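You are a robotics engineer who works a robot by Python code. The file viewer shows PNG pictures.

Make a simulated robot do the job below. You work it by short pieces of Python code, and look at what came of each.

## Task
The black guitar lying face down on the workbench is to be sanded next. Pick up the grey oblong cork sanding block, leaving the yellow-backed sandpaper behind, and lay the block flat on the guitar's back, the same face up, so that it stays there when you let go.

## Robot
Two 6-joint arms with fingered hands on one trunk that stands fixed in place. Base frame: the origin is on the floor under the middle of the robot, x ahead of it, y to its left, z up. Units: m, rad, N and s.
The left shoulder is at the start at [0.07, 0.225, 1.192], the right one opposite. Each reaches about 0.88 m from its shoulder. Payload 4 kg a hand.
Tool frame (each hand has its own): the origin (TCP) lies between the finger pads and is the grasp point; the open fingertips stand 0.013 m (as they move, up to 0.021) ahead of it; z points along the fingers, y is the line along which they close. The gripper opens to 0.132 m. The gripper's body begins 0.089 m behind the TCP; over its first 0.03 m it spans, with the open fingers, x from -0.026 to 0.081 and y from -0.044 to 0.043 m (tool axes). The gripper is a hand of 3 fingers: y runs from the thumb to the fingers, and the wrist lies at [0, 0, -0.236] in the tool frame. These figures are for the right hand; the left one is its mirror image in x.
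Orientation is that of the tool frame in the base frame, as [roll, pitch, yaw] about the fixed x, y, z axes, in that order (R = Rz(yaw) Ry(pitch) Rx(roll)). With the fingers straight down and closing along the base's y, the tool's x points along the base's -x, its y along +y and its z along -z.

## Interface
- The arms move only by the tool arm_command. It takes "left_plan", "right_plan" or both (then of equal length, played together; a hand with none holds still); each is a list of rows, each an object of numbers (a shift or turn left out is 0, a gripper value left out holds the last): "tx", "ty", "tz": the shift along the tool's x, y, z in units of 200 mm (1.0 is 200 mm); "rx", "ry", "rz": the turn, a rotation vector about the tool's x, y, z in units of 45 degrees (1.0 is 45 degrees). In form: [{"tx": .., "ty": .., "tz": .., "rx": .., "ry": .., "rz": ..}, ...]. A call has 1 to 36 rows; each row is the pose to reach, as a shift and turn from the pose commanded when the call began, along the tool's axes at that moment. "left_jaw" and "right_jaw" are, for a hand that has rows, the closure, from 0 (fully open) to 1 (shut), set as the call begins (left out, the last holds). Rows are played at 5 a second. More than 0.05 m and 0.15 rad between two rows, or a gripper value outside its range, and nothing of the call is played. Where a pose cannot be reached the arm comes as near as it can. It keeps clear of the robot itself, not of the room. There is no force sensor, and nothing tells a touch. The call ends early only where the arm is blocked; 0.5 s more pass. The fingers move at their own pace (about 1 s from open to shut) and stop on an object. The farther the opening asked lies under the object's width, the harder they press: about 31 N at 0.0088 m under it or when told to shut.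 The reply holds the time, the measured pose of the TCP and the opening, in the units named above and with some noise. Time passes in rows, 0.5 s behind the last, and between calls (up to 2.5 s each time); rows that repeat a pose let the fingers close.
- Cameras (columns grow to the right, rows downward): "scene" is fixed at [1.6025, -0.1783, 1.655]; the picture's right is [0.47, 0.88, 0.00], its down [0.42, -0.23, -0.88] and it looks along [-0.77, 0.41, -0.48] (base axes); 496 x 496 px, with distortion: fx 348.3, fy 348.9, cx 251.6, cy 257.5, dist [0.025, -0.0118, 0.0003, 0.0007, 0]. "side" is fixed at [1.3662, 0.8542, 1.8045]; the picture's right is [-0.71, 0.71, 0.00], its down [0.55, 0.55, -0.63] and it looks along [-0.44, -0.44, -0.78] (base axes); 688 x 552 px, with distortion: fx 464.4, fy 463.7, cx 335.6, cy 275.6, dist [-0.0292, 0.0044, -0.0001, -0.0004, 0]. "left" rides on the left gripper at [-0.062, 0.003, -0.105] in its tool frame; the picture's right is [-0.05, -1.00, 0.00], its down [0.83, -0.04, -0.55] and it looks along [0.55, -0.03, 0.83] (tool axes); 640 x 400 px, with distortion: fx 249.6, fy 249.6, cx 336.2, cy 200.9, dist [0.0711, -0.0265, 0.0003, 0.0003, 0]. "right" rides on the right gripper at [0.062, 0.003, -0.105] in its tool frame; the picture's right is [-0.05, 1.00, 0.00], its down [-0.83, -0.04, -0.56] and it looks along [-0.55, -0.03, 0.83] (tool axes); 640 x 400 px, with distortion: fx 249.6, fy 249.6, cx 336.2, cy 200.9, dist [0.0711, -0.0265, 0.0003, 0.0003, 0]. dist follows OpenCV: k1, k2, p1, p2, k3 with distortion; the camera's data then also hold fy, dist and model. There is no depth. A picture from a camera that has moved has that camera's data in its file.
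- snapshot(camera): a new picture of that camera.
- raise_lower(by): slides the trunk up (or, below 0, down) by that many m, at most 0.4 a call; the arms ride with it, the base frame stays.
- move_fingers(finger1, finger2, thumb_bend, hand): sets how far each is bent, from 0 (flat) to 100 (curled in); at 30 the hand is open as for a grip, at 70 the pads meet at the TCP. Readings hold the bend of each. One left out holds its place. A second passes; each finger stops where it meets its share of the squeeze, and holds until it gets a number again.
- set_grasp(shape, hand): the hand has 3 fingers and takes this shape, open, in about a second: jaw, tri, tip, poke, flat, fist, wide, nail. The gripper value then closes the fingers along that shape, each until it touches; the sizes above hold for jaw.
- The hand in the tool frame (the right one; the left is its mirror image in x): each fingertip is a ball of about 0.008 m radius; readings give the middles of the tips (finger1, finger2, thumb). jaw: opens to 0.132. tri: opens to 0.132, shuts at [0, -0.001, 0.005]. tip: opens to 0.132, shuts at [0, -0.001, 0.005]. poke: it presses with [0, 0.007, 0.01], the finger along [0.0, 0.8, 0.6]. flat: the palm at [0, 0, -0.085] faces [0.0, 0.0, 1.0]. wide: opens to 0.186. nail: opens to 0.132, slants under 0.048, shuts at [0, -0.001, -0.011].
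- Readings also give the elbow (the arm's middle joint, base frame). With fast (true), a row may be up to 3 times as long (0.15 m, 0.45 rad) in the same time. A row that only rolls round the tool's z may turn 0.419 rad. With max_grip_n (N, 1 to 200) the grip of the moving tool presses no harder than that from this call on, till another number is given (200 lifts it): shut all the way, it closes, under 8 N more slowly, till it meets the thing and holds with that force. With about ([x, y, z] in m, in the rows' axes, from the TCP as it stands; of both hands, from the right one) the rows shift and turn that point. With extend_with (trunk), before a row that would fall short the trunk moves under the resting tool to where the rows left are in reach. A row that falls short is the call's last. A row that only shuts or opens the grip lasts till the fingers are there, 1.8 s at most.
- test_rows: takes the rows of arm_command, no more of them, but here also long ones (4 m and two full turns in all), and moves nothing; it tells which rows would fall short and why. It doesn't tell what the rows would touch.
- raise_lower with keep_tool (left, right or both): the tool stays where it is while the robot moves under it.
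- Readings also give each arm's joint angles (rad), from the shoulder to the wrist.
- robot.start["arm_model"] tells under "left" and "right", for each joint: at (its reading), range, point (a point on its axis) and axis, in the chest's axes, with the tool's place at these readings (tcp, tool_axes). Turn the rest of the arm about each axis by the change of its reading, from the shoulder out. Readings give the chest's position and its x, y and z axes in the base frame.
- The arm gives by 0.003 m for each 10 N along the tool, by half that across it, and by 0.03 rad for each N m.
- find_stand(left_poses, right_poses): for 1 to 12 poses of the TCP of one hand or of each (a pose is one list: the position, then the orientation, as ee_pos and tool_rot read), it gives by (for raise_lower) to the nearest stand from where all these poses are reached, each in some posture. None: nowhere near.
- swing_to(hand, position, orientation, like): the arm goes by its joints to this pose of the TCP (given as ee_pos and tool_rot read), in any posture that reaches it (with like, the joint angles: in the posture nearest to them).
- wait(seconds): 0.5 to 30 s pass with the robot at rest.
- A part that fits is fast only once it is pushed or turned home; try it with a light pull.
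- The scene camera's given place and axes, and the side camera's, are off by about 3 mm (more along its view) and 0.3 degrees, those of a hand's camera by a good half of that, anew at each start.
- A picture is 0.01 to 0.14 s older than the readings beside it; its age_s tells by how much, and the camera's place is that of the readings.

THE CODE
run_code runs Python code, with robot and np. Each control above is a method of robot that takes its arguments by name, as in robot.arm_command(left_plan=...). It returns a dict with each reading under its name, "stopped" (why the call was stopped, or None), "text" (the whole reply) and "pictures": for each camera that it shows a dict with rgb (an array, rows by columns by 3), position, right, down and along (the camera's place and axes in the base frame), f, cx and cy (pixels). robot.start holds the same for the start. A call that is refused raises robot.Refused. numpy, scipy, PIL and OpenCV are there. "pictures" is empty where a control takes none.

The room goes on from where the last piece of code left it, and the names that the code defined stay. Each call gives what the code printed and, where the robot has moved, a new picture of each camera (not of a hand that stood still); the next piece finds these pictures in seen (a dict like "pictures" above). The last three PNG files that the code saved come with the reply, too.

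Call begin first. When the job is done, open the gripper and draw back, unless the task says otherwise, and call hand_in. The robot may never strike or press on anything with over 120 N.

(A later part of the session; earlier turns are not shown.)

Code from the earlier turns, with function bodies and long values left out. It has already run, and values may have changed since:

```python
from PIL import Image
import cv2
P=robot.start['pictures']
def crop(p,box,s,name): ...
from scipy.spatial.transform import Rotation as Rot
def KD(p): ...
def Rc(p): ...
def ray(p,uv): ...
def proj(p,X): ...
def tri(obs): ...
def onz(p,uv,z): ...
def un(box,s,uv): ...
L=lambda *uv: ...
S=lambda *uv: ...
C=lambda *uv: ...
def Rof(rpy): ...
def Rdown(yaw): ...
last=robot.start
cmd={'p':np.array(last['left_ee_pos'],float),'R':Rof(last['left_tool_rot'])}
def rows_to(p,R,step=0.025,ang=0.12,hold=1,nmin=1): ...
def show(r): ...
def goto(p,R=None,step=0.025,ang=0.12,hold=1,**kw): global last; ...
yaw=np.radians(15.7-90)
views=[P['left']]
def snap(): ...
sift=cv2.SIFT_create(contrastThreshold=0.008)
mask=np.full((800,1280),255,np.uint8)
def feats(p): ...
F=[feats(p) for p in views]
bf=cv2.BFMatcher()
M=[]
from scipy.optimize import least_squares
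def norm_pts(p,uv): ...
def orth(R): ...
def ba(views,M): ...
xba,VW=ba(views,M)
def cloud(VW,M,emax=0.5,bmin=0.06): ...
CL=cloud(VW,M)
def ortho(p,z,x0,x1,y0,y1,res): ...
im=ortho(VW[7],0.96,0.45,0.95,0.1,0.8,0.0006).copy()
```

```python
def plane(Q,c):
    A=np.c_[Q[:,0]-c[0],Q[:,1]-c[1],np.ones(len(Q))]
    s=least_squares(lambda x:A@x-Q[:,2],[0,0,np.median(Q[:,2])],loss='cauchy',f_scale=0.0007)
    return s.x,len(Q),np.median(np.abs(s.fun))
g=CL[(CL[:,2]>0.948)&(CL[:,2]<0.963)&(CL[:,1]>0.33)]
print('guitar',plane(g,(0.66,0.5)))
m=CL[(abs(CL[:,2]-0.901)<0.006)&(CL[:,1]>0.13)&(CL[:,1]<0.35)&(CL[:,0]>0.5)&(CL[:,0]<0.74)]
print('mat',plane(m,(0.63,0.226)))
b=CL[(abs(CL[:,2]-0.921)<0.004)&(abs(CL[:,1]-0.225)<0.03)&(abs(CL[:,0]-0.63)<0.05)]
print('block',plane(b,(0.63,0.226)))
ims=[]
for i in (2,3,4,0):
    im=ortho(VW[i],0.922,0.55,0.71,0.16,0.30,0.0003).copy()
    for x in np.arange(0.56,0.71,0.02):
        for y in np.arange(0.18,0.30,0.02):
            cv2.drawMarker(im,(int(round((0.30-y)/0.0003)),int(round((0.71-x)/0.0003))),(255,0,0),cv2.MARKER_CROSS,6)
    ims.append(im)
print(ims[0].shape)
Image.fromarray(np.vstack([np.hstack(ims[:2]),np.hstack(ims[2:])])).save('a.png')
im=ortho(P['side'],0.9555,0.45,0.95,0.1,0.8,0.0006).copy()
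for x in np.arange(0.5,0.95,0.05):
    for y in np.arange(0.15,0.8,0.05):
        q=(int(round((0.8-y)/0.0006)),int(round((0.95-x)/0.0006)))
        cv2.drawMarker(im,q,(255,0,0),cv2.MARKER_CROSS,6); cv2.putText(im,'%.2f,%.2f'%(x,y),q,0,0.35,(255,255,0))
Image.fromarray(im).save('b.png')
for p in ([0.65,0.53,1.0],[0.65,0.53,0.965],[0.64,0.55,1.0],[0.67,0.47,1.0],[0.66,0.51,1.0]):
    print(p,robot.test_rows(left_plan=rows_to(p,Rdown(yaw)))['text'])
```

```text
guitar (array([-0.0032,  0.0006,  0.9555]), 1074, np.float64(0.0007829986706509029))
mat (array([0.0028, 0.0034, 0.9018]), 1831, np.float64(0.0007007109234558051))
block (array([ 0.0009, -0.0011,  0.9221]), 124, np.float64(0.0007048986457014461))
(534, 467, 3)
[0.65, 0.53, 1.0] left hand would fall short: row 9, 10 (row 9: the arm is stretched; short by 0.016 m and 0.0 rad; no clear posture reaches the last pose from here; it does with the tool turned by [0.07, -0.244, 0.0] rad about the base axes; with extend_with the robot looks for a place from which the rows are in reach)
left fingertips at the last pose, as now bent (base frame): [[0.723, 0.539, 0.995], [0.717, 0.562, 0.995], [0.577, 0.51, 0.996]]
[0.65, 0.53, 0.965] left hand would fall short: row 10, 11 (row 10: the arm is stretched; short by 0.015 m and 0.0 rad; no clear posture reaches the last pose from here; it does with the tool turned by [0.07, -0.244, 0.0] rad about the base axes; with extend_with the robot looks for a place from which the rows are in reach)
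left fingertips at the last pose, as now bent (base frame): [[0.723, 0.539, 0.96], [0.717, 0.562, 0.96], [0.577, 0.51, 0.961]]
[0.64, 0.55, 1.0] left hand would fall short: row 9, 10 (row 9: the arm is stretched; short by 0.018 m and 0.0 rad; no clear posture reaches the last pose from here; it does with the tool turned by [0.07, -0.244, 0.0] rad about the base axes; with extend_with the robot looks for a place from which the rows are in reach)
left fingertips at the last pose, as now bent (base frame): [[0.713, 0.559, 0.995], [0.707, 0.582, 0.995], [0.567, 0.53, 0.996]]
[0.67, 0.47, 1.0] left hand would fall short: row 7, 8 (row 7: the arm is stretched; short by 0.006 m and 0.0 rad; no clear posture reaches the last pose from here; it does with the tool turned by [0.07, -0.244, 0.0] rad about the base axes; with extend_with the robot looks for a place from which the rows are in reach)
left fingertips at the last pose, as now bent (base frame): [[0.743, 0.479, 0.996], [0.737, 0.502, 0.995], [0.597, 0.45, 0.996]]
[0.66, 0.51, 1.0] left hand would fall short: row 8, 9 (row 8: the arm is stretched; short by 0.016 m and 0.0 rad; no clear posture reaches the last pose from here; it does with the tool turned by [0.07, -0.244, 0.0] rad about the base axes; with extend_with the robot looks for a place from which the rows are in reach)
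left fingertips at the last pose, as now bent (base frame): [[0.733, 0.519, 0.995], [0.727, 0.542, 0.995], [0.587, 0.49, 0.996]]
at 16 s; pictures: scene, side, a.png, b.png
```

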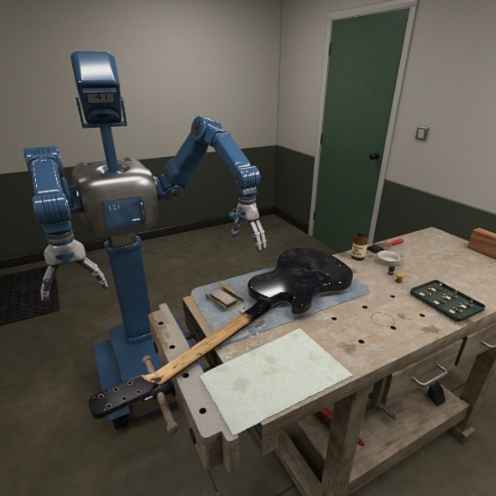

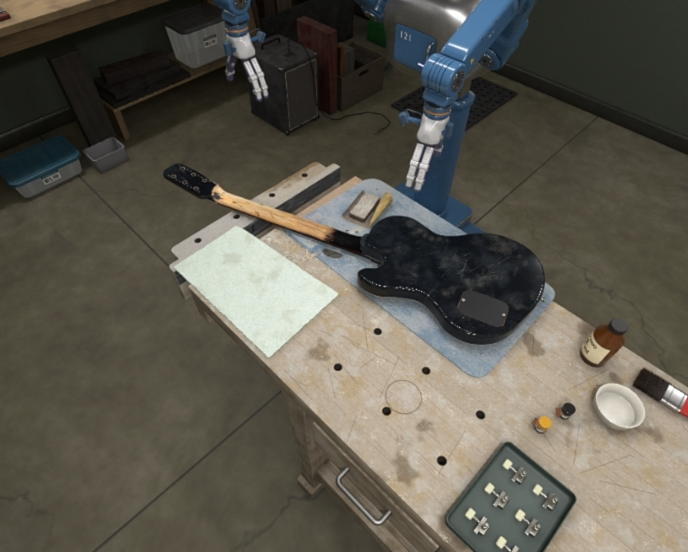

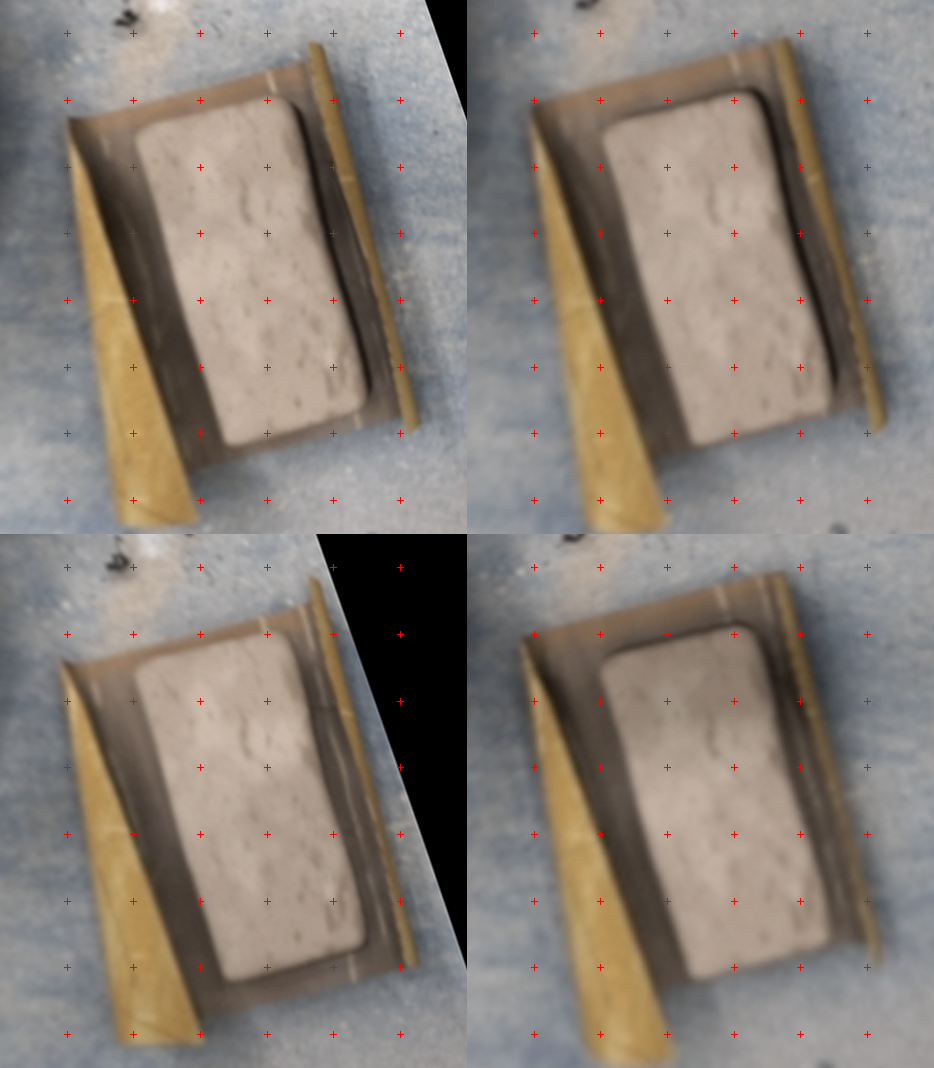

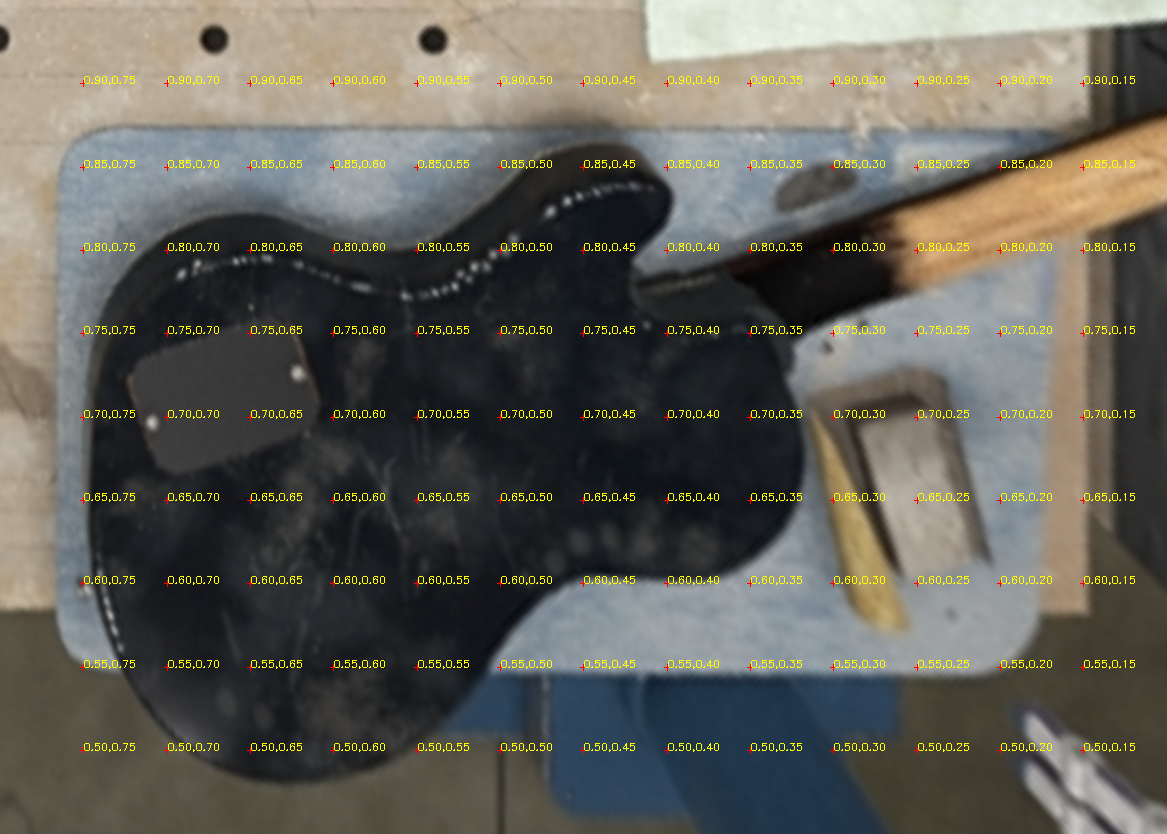

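```python
def goto(p,R=None,step=0.025,ang=0.12,hold=1,**kw):
    global last
    if R is None: R=cmd['R']
    rows=rows_to(p,R,step,ang,hold)
    t=robot.test_rows(left_plan=rows)['text']
    if 'every row is in reach' not in t: raise RuntimeError(t)
    r=robot.arm_command(left_plan=rows,**kw)
    cmd['p']=np.array(p,float);cmd['R']=R;last=r;show(r)
    if r['stopped'] or np.linalg.norm(np.array(r['left_ee_pos'])-p)>0.006: print('!!',r['text'])
    return r
yaw=np.radians(15.3-90)
goto([0.629,0.2232,1.05],Rdown(yaw))
goto([0.629,0.2232,0.975],left_jaw=0.25,hold=3)
snap()
goto([0.629,0.2232,0.975],left_jaw=0.09,hold=3)
snap()
def fix(p):
    R0=orth(Rc(p)).T; R=R0@Rot.from_rotvec(xba[:3]).as_matrix()
    return dict(p,position=p['position']+R0@xba[3:6],right=R[:,0],down=R[:,1],along=R[:,2])
Image.fromarray(views[-1]['rgb']).resize((1280,800),Image.BICUBIC).save('a.png')
crop(robot.snapshot(camera='side')['pictures']['side'],(310,110,430,250),7,'b.png')
crop(robot.snapshot(camera='scene')['pictures']['scene'],(170,210,290,330),8,'c.png')
```

```text
stopped None pos [0.6263, 0.2238, 1.0533] rot [-3.14, -0.001, 1.841] w 0.1317 bend [30.0, 30.0, 30.0] tips [[-0.012, 0.074, 0.005], [0.0116, 0.0749, 0.0054], [-0.0002, -0.0753, 0.0037]]
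stopped None pos [0.6273, 0.2239, 0.9751] rot [-3.14, -0.001, 1.841] w 0.0979 bend [40.0, 40.0, 41.0] tips [[-0.0118, 0.0574, 0.0066], [0.0124, 0.0568, 0.0063], [0.0007, -0.058, 0.0033]]
stopped None pos [0.6272, 0.2239, 0.9752] rot [-3.14, -0.001, 1.841] w 0.1201 bend [34.0, 34.0, 34.0] tips [[-0.0121, 0.0677, 0.0061], [0.0115, 0.0682, 0.0069], [-0.0001, -0.0699, 0.0037]]
at 22 s; pictures: scene, left, side, a.png, b.png, c.png
```

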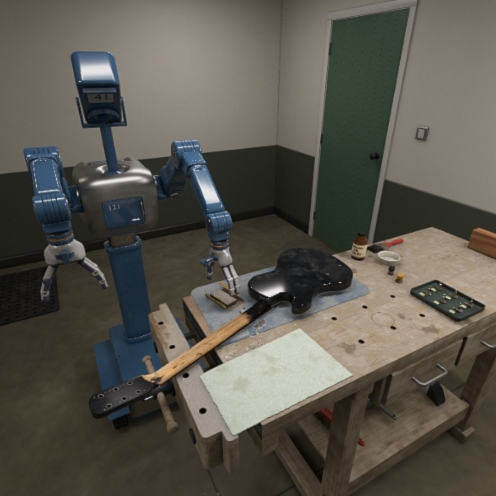

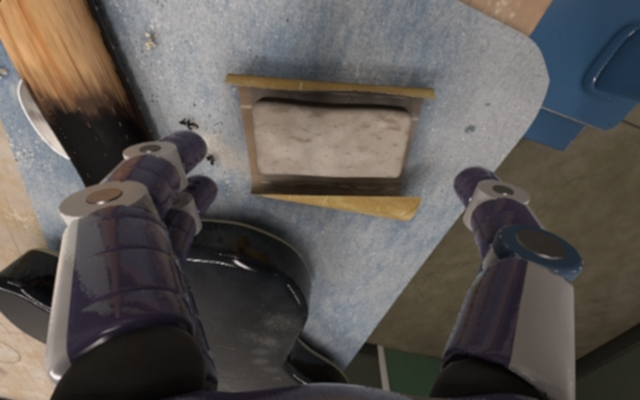

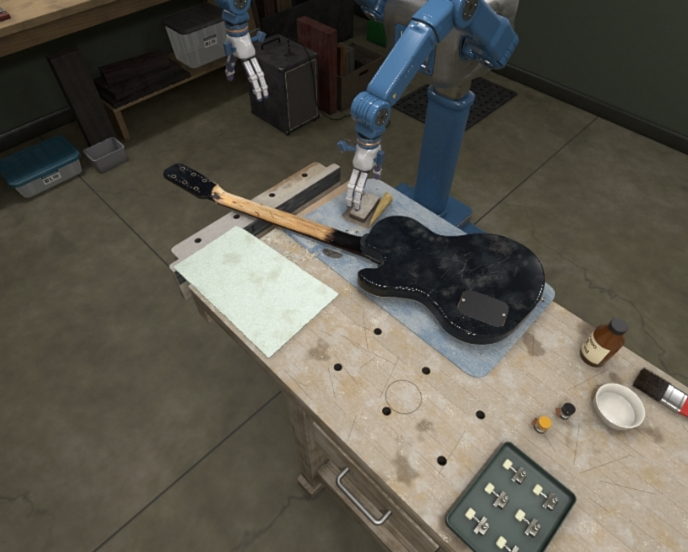

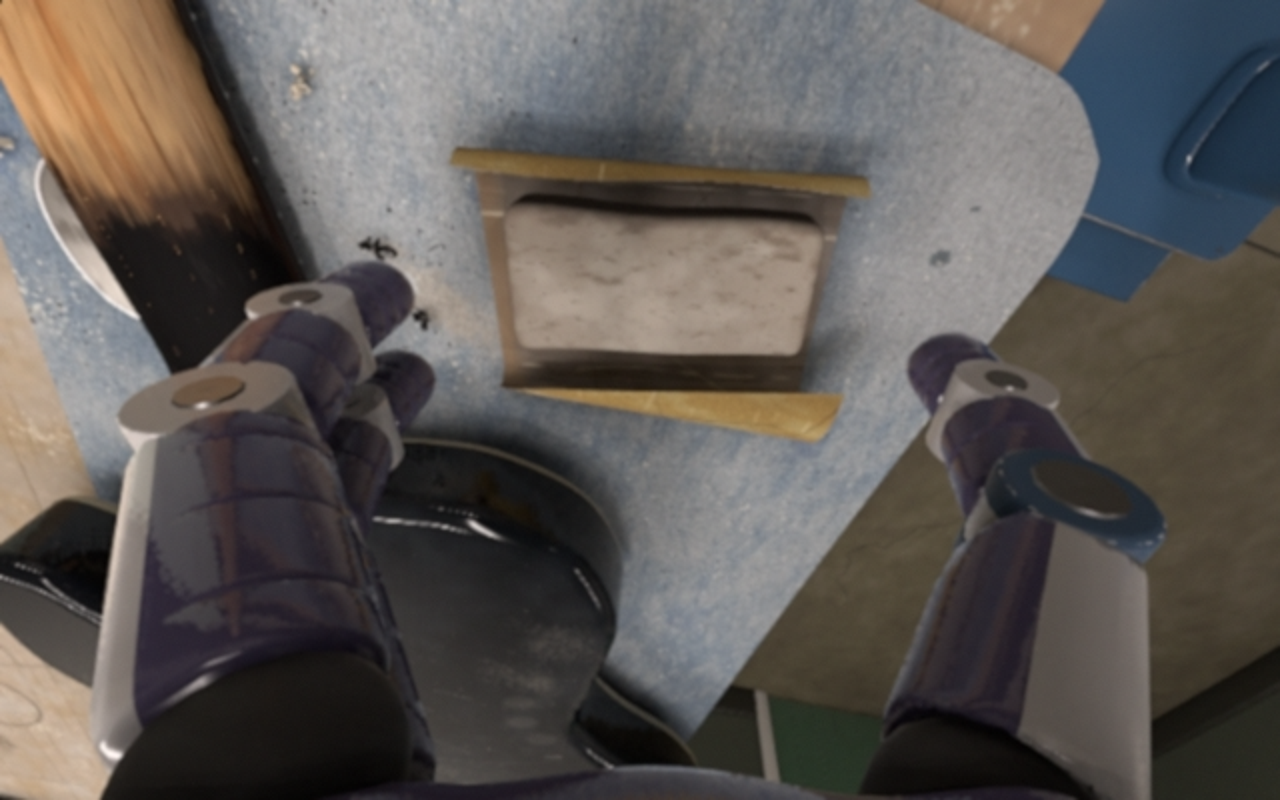

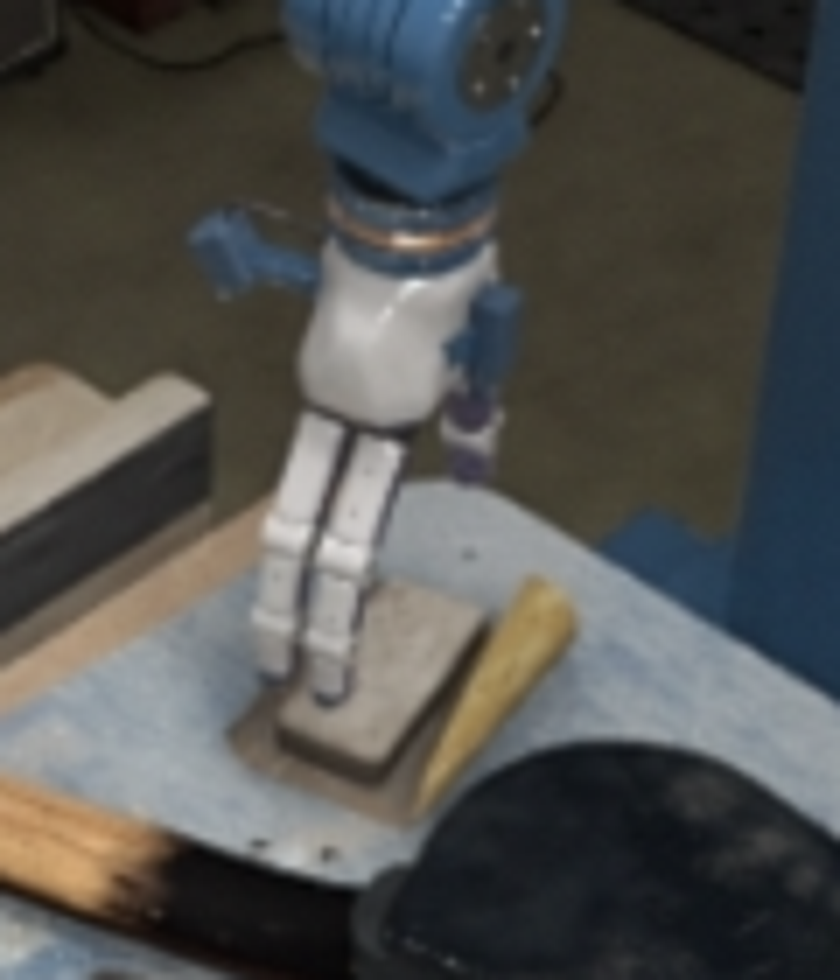

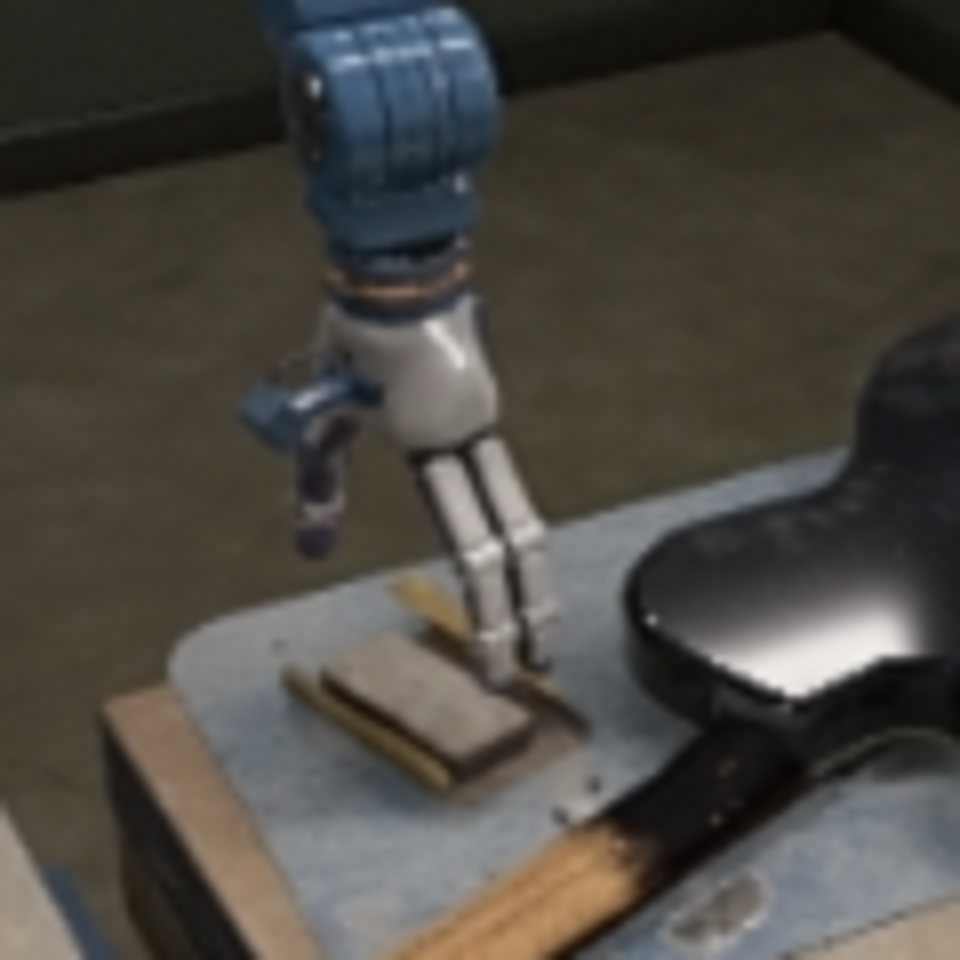

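```python
def fromortho(p,q,z=0.922): return (p,proj(p,[0.71-q[1]*0.0003,0.30-q[0]*0.0003,z])[0])
V10=fix(views[10]);V9=fix(views[9])
d2=lambda u,v:((u+.5)/2-.5,(v+.5)/2-.5)
print(tri([fromortho(VW[2],(270,72)),fromortho(VW[3],(266,56)),fromortho(VW[4],(263,83)),fromortho(VW[0],(253,54)),(V10,d2(482,212))]))
print(tri([fromortho(VW[2],(359,428)),fromortho(VW[4],(353,446)),(V10,d2(835,238))]))
ims=[]
for p in (V9,V10):
    im=ortho(p,0.922,0.55,0.71,0.16,0.30,0.0003).copy()
    for x in np.arange(0.56,0.71,0.02):
        for y in np.arange(0.18,0.30,0.02):
            cv2.drawMarker(im,(int(round((0.30-y)/0.0003)),int(round((0.71-x)/0.0003))),(255,0,0),cv2.MARKER_CROSS,6)
    for t in last['left_fingertips']:
        X=np.array(last['left_ee_pos'])+Rof(last['left_tool_rot'])@t
        cv2.circle(im,(int(round((0.30-X[1])/0.0003)),int(round((0.71-X[0])/0.0003))),27,(0,255,0),1)
    ims.append(im)
Image.fromarray(np.hstack(ims)).save('a.png')
im=cv2.resize(views[10]['rgb'],(1280,800),interpolation=cv2.INTER_CUBIC)
for t in last['left_fingertips']:
    X=np.array(last['left_ee_pos'])+Rof(last['left_tool_rot'])@t
    q=(proj(V10,X)[0]+.5)*2-.5; rr=0.008/((X-V10['position'])@V10['along'])*500
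    cv2.circle(im,(int(q[0]),int(q[1])),int(rr),(0,255,0),1)
Image.fromarray(im).save('b.png')
```

```text
(array([0.692 , 0.2238, 0.9055]), [array([-0.2,  0.5]), array([-0.4,  0. ]), array([-0.3, -0. ]), array([0.3, 0.2]), array([ 0.9, -0.4])])
(array([0.576 , 0.1951, 0.9031]), [array([-0.6,  0.3]), array([ 0.1, -0. ]), array([ 0.7, -0.3])])
at 22 s; pictures: a.png, b.png
```

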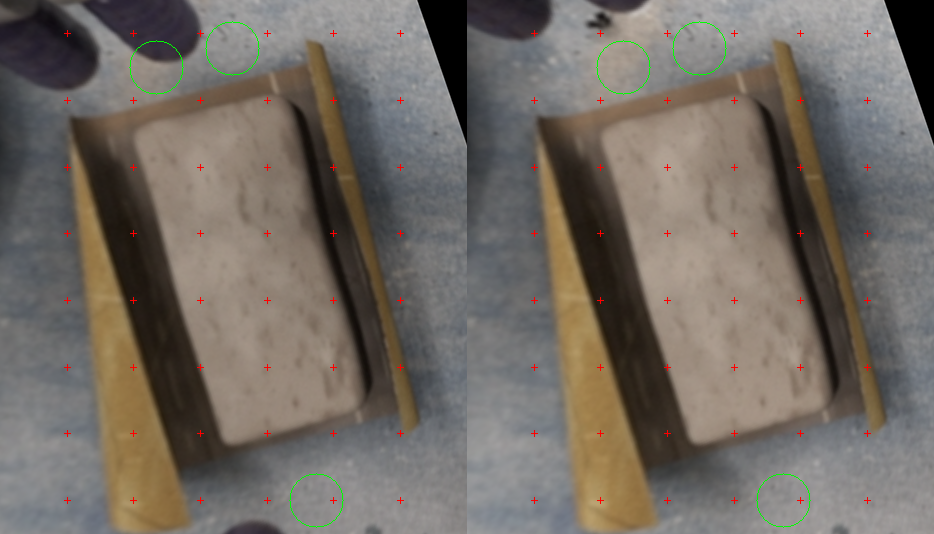

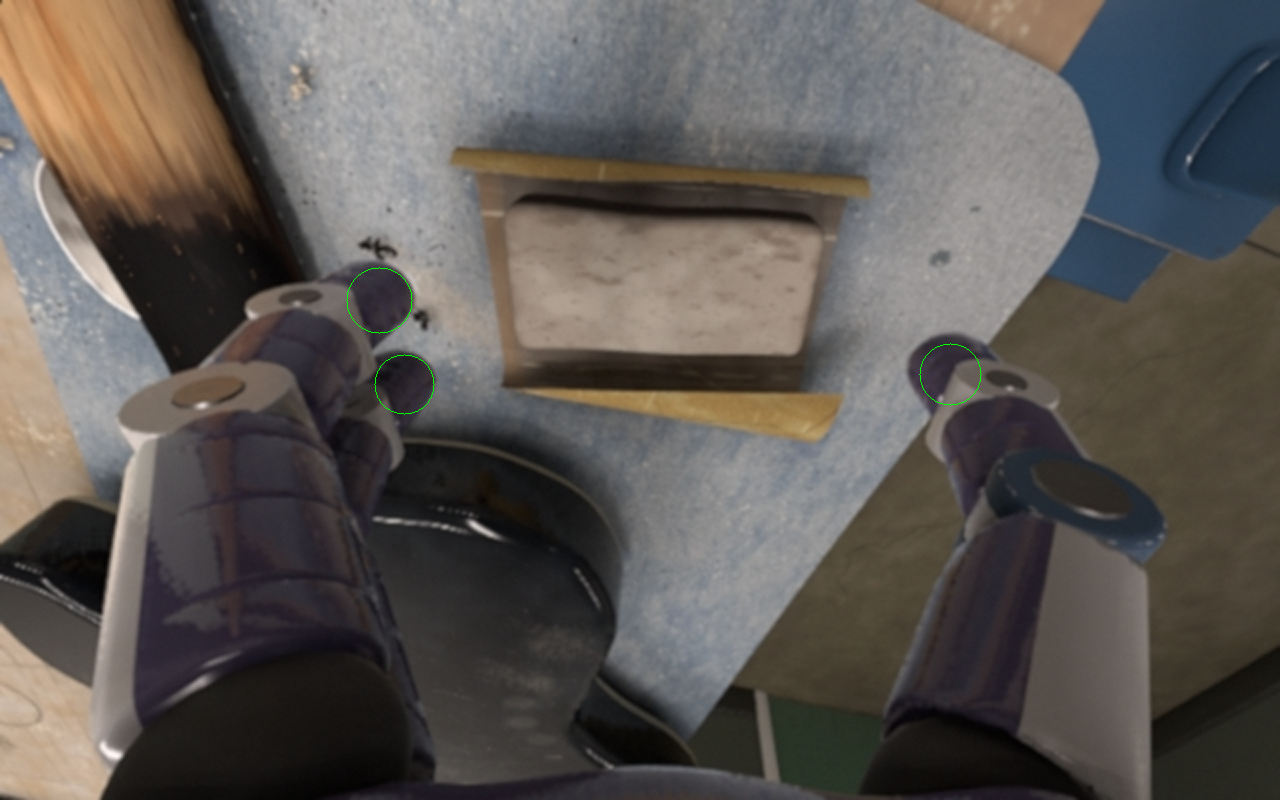

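```python
Rg=Rdown(yaw)@Rot.from_euler('x',-1,degrees=True).as_matrix()
goto([0.6305,0.2230,0.94],Rg,step=0.012,hold=2)
def tipsw(r=None):
    r=r or last
    return np.array([np.array(r['left_ee_pos'])+Rof(r['left_tool_rot'])@t for t in r['left_fingertips']])
print(tipsw())
err=np.array([0.6293,0.2237,0.94])-np.array(last['left_ee_pos']);print(err)
goto(cmd['p']+err+[0,0,-0.020],step=0.005,hold=2)
print(tipsw())
snap()
Image.fromarray(views[-1]['rgb']).resize((1280,800),Image.BICUBIC).save('a.png')
crop(robot.snapshot(camera='side')['pictures']['side'],(320,150,420,250),8,'b.png')
crop(robot.snapshot(camera='scene')['pictures']['scene'],(180,240,270,330),9,'c.png')
```

```text
stopped None pos [0.6299, 0.223, 0.9416] rot [3.129, 0.003, 1.842] w 0.1201 bend [34.0, 34.0, 34.0] tips [[-0.0121, 0.0677, 0.0061], [0.0115, 0.0682, 0.0069], [-0.0001, -0.0699, 0.0037]]
[[0.6984 0.2295 0.9364]
 [0.6926 0.2524 0.9355]
 [0.5626 0.2042 0.937 ]]
[-0.0006  0.0007 -0.0016]
stopped None pos [0.6296, 0.2246, 0.9197] rot [3.129, 0.003, 1.842] w 0.1201 bend [34.0, 34.0, 34.0] tips [[-0.0121, 0.0677, 0.0061], [0.0115, 0.0682, 0.0069], [-0.0001, -0.0699, 0.0037]]
[[0.6981 0.2311 0.9145]
 [0.6923 0.254  0.9136]
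 [0.5623 0.2058 0.9151]]
at 24 s; pictures: scene, left, side, a.png, b.png, c.png
```

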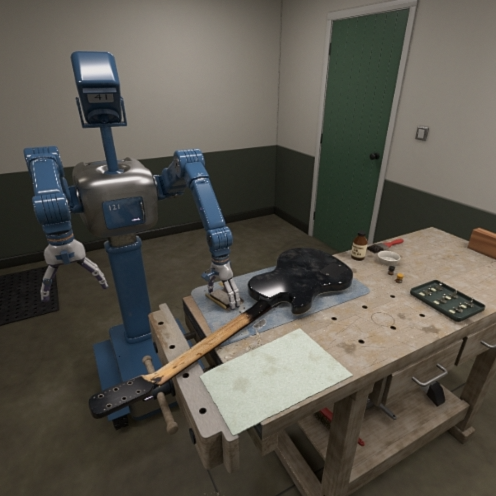

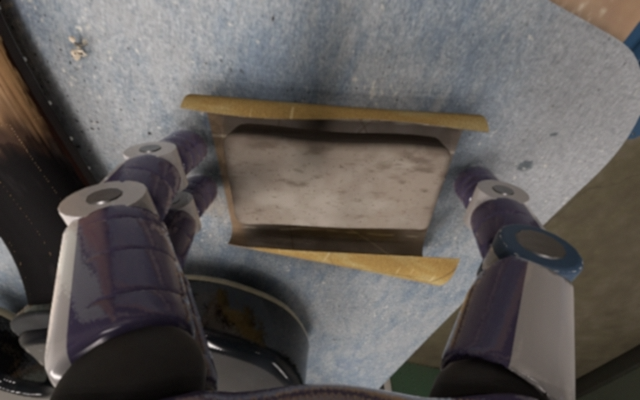

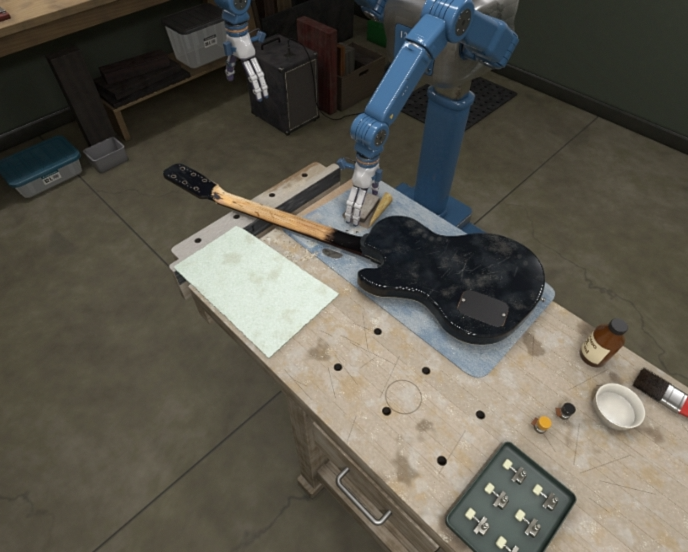

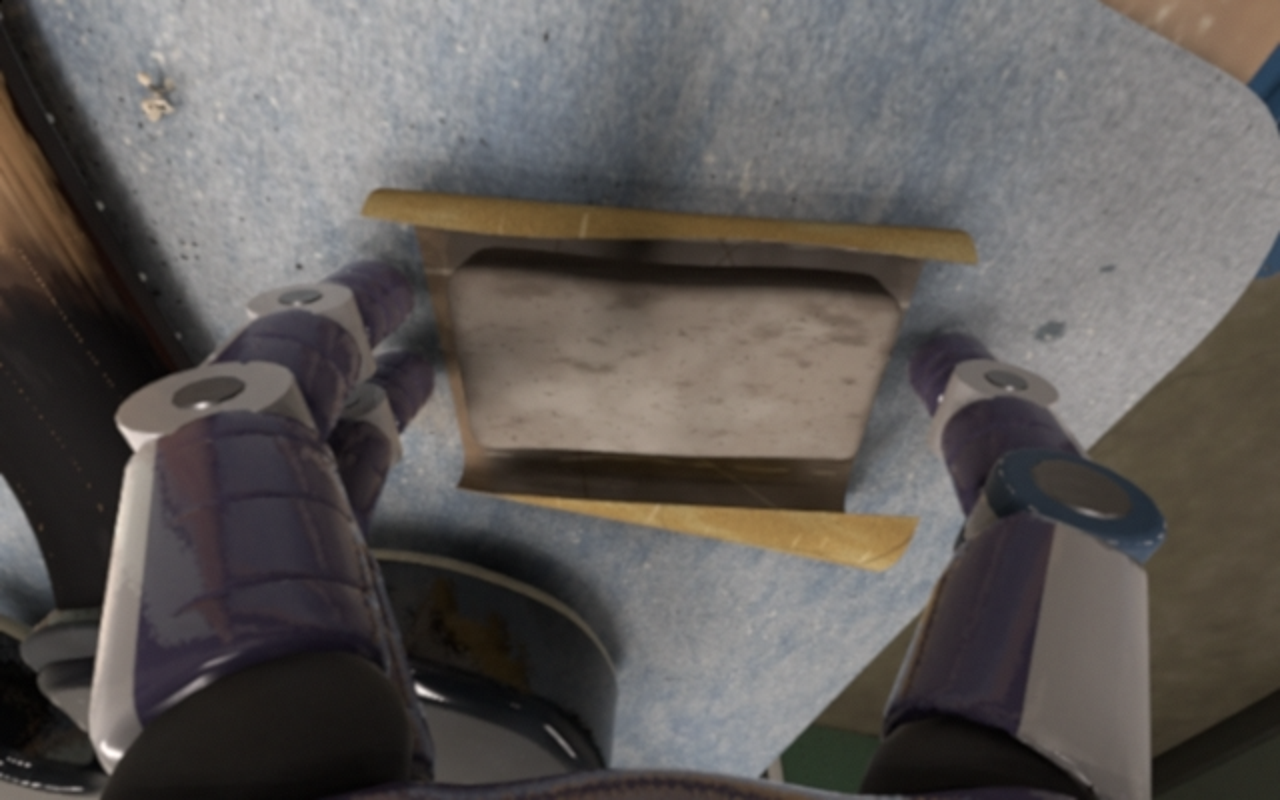

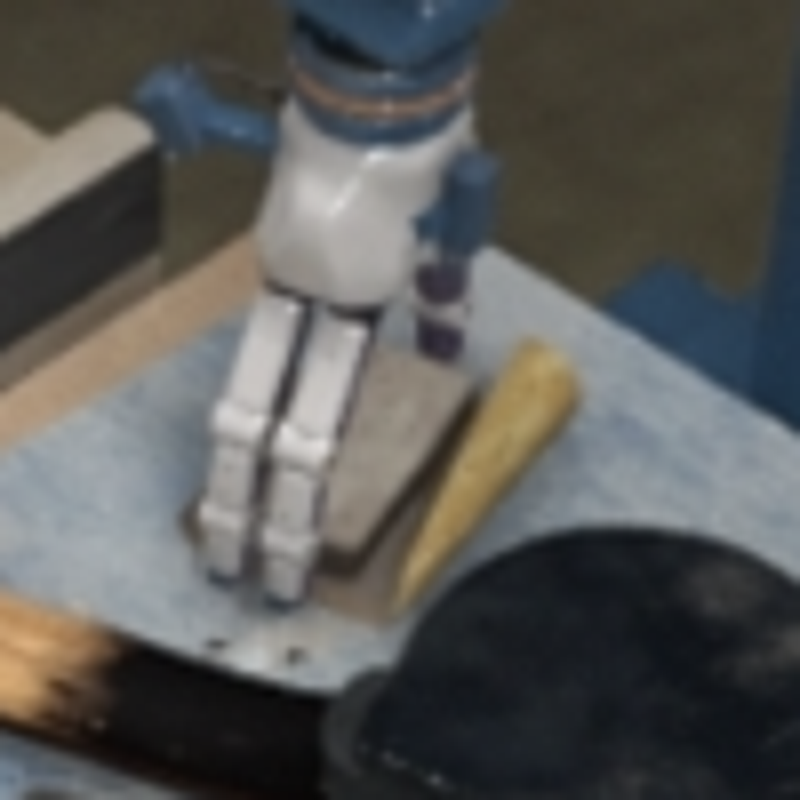

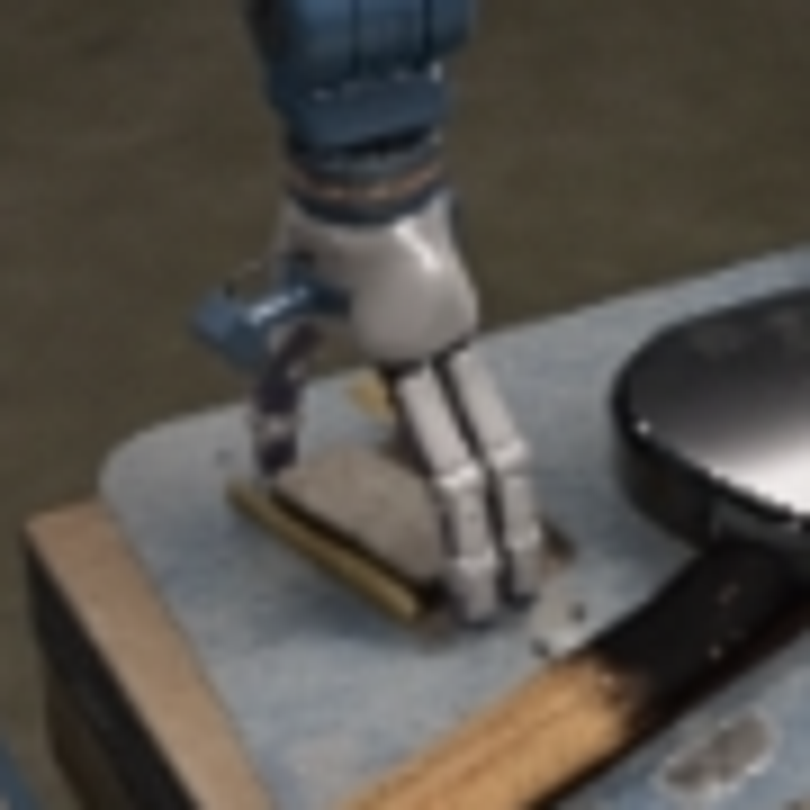

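```python
goto(cmd['p']+np.array([-0.0016,-0.0012,0]),hold=1)
r=goto(cmd['p'].copy(),hold=8,left_jaw=1.0,max_grip_n=7.5)
print(tipsw())
grasp=dict(last)
pg=snap()
Image.fromarray(views[-1]['rgb']).resize((1280,800),Image.BICUBIC).save('a.png')
```

```text
stopped None pos [0.6275, 0.2236, 0.9199] rot [3.129, 0.003, 1.842] w 0.1201 bend [34.0, 34.0, 34.0] tips [[-0.0121, 0.0677, 0.0061], [0.0115, 0.0682, 0.0069], [-0.0001, -0.0699, 0.0037]]
stopped None pos [0.6275, 0.2236, 0.9195] rot [3.129, 0.003, 1.842] w 0.0905 bend [44.0, 44.0, 40.0] tips [[-0.0124, 0.0505, 0.005], [0.0122, 0.0512, 0.0047], [0.0, -0.0626, 0.0042]]
[[0.6795 0.2252 0.9152]
 [0.6736 0.2491 0.9154]
 [0.5672 0.2068 0.9145]]
at 28 s; pictures: scene, left, side, a.png
```

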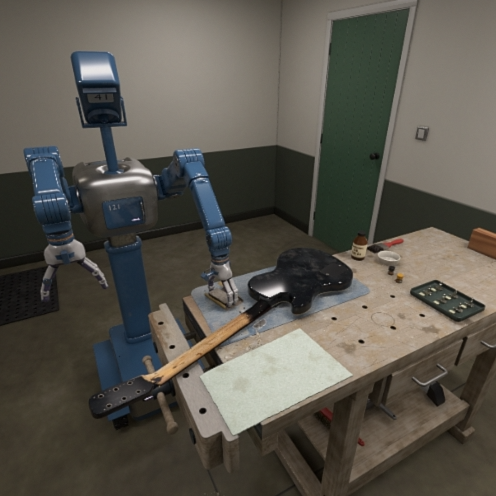

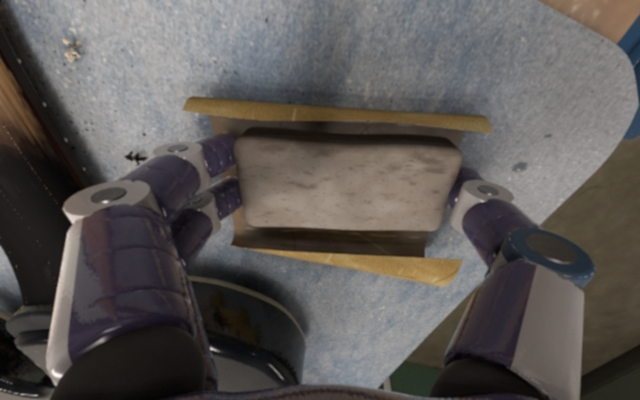

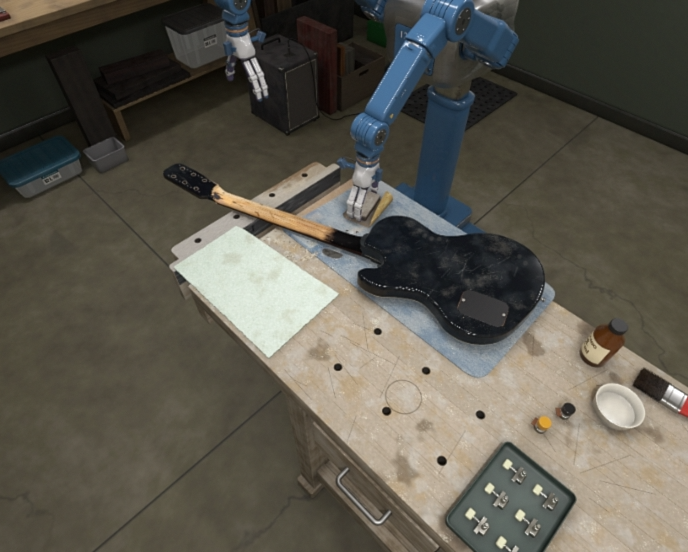

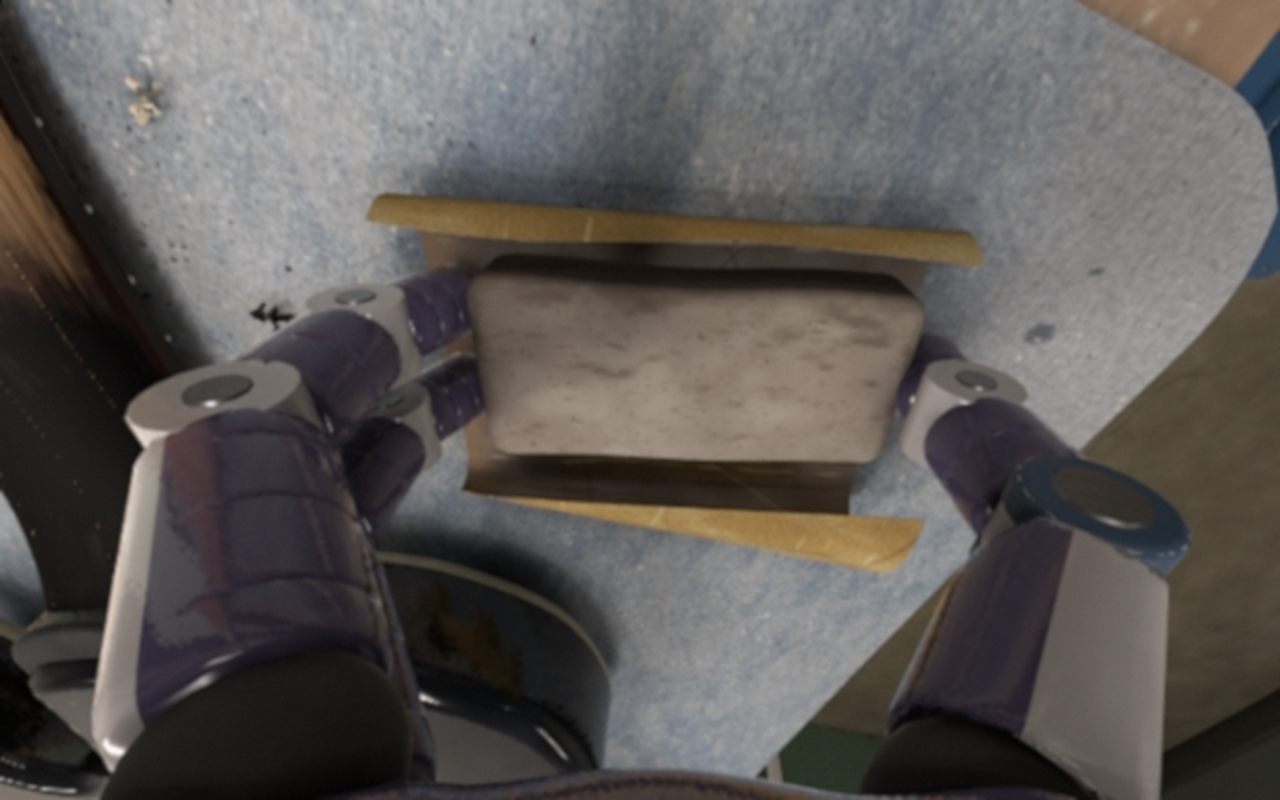

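```python
gp=cmd['p'].copy()
goto(gp+[0,0,0.035],step=0.005,hold=2)
pl=snap()
Image.fromarray(views[-1]['rgb']).resize((1280,800),Image.BICUBIC).save('a.png')
crop(robot.snapshot(camera='side')['pictures']['side'],(320,150,420,250),8,'b.png')
crop(robot.snapshot(camera='scene')['pictures']['scene'],(180,240,270,330),9,'c.png')
```

```text
stopped None pos [0.6288, 0.223, 0.9549] rot [3.129, 0.003, 1.842] w 0.0905 bend [44.0, 44.0, 40.0] tips [[-0.0124, 0.0505, 0.005], [0.0122, 0.0512, 0.0047], [0.0004, -0.0629, 0.0037]]
at 30 s; pictures: scene, left, side, a.png, b.png, c.png
```

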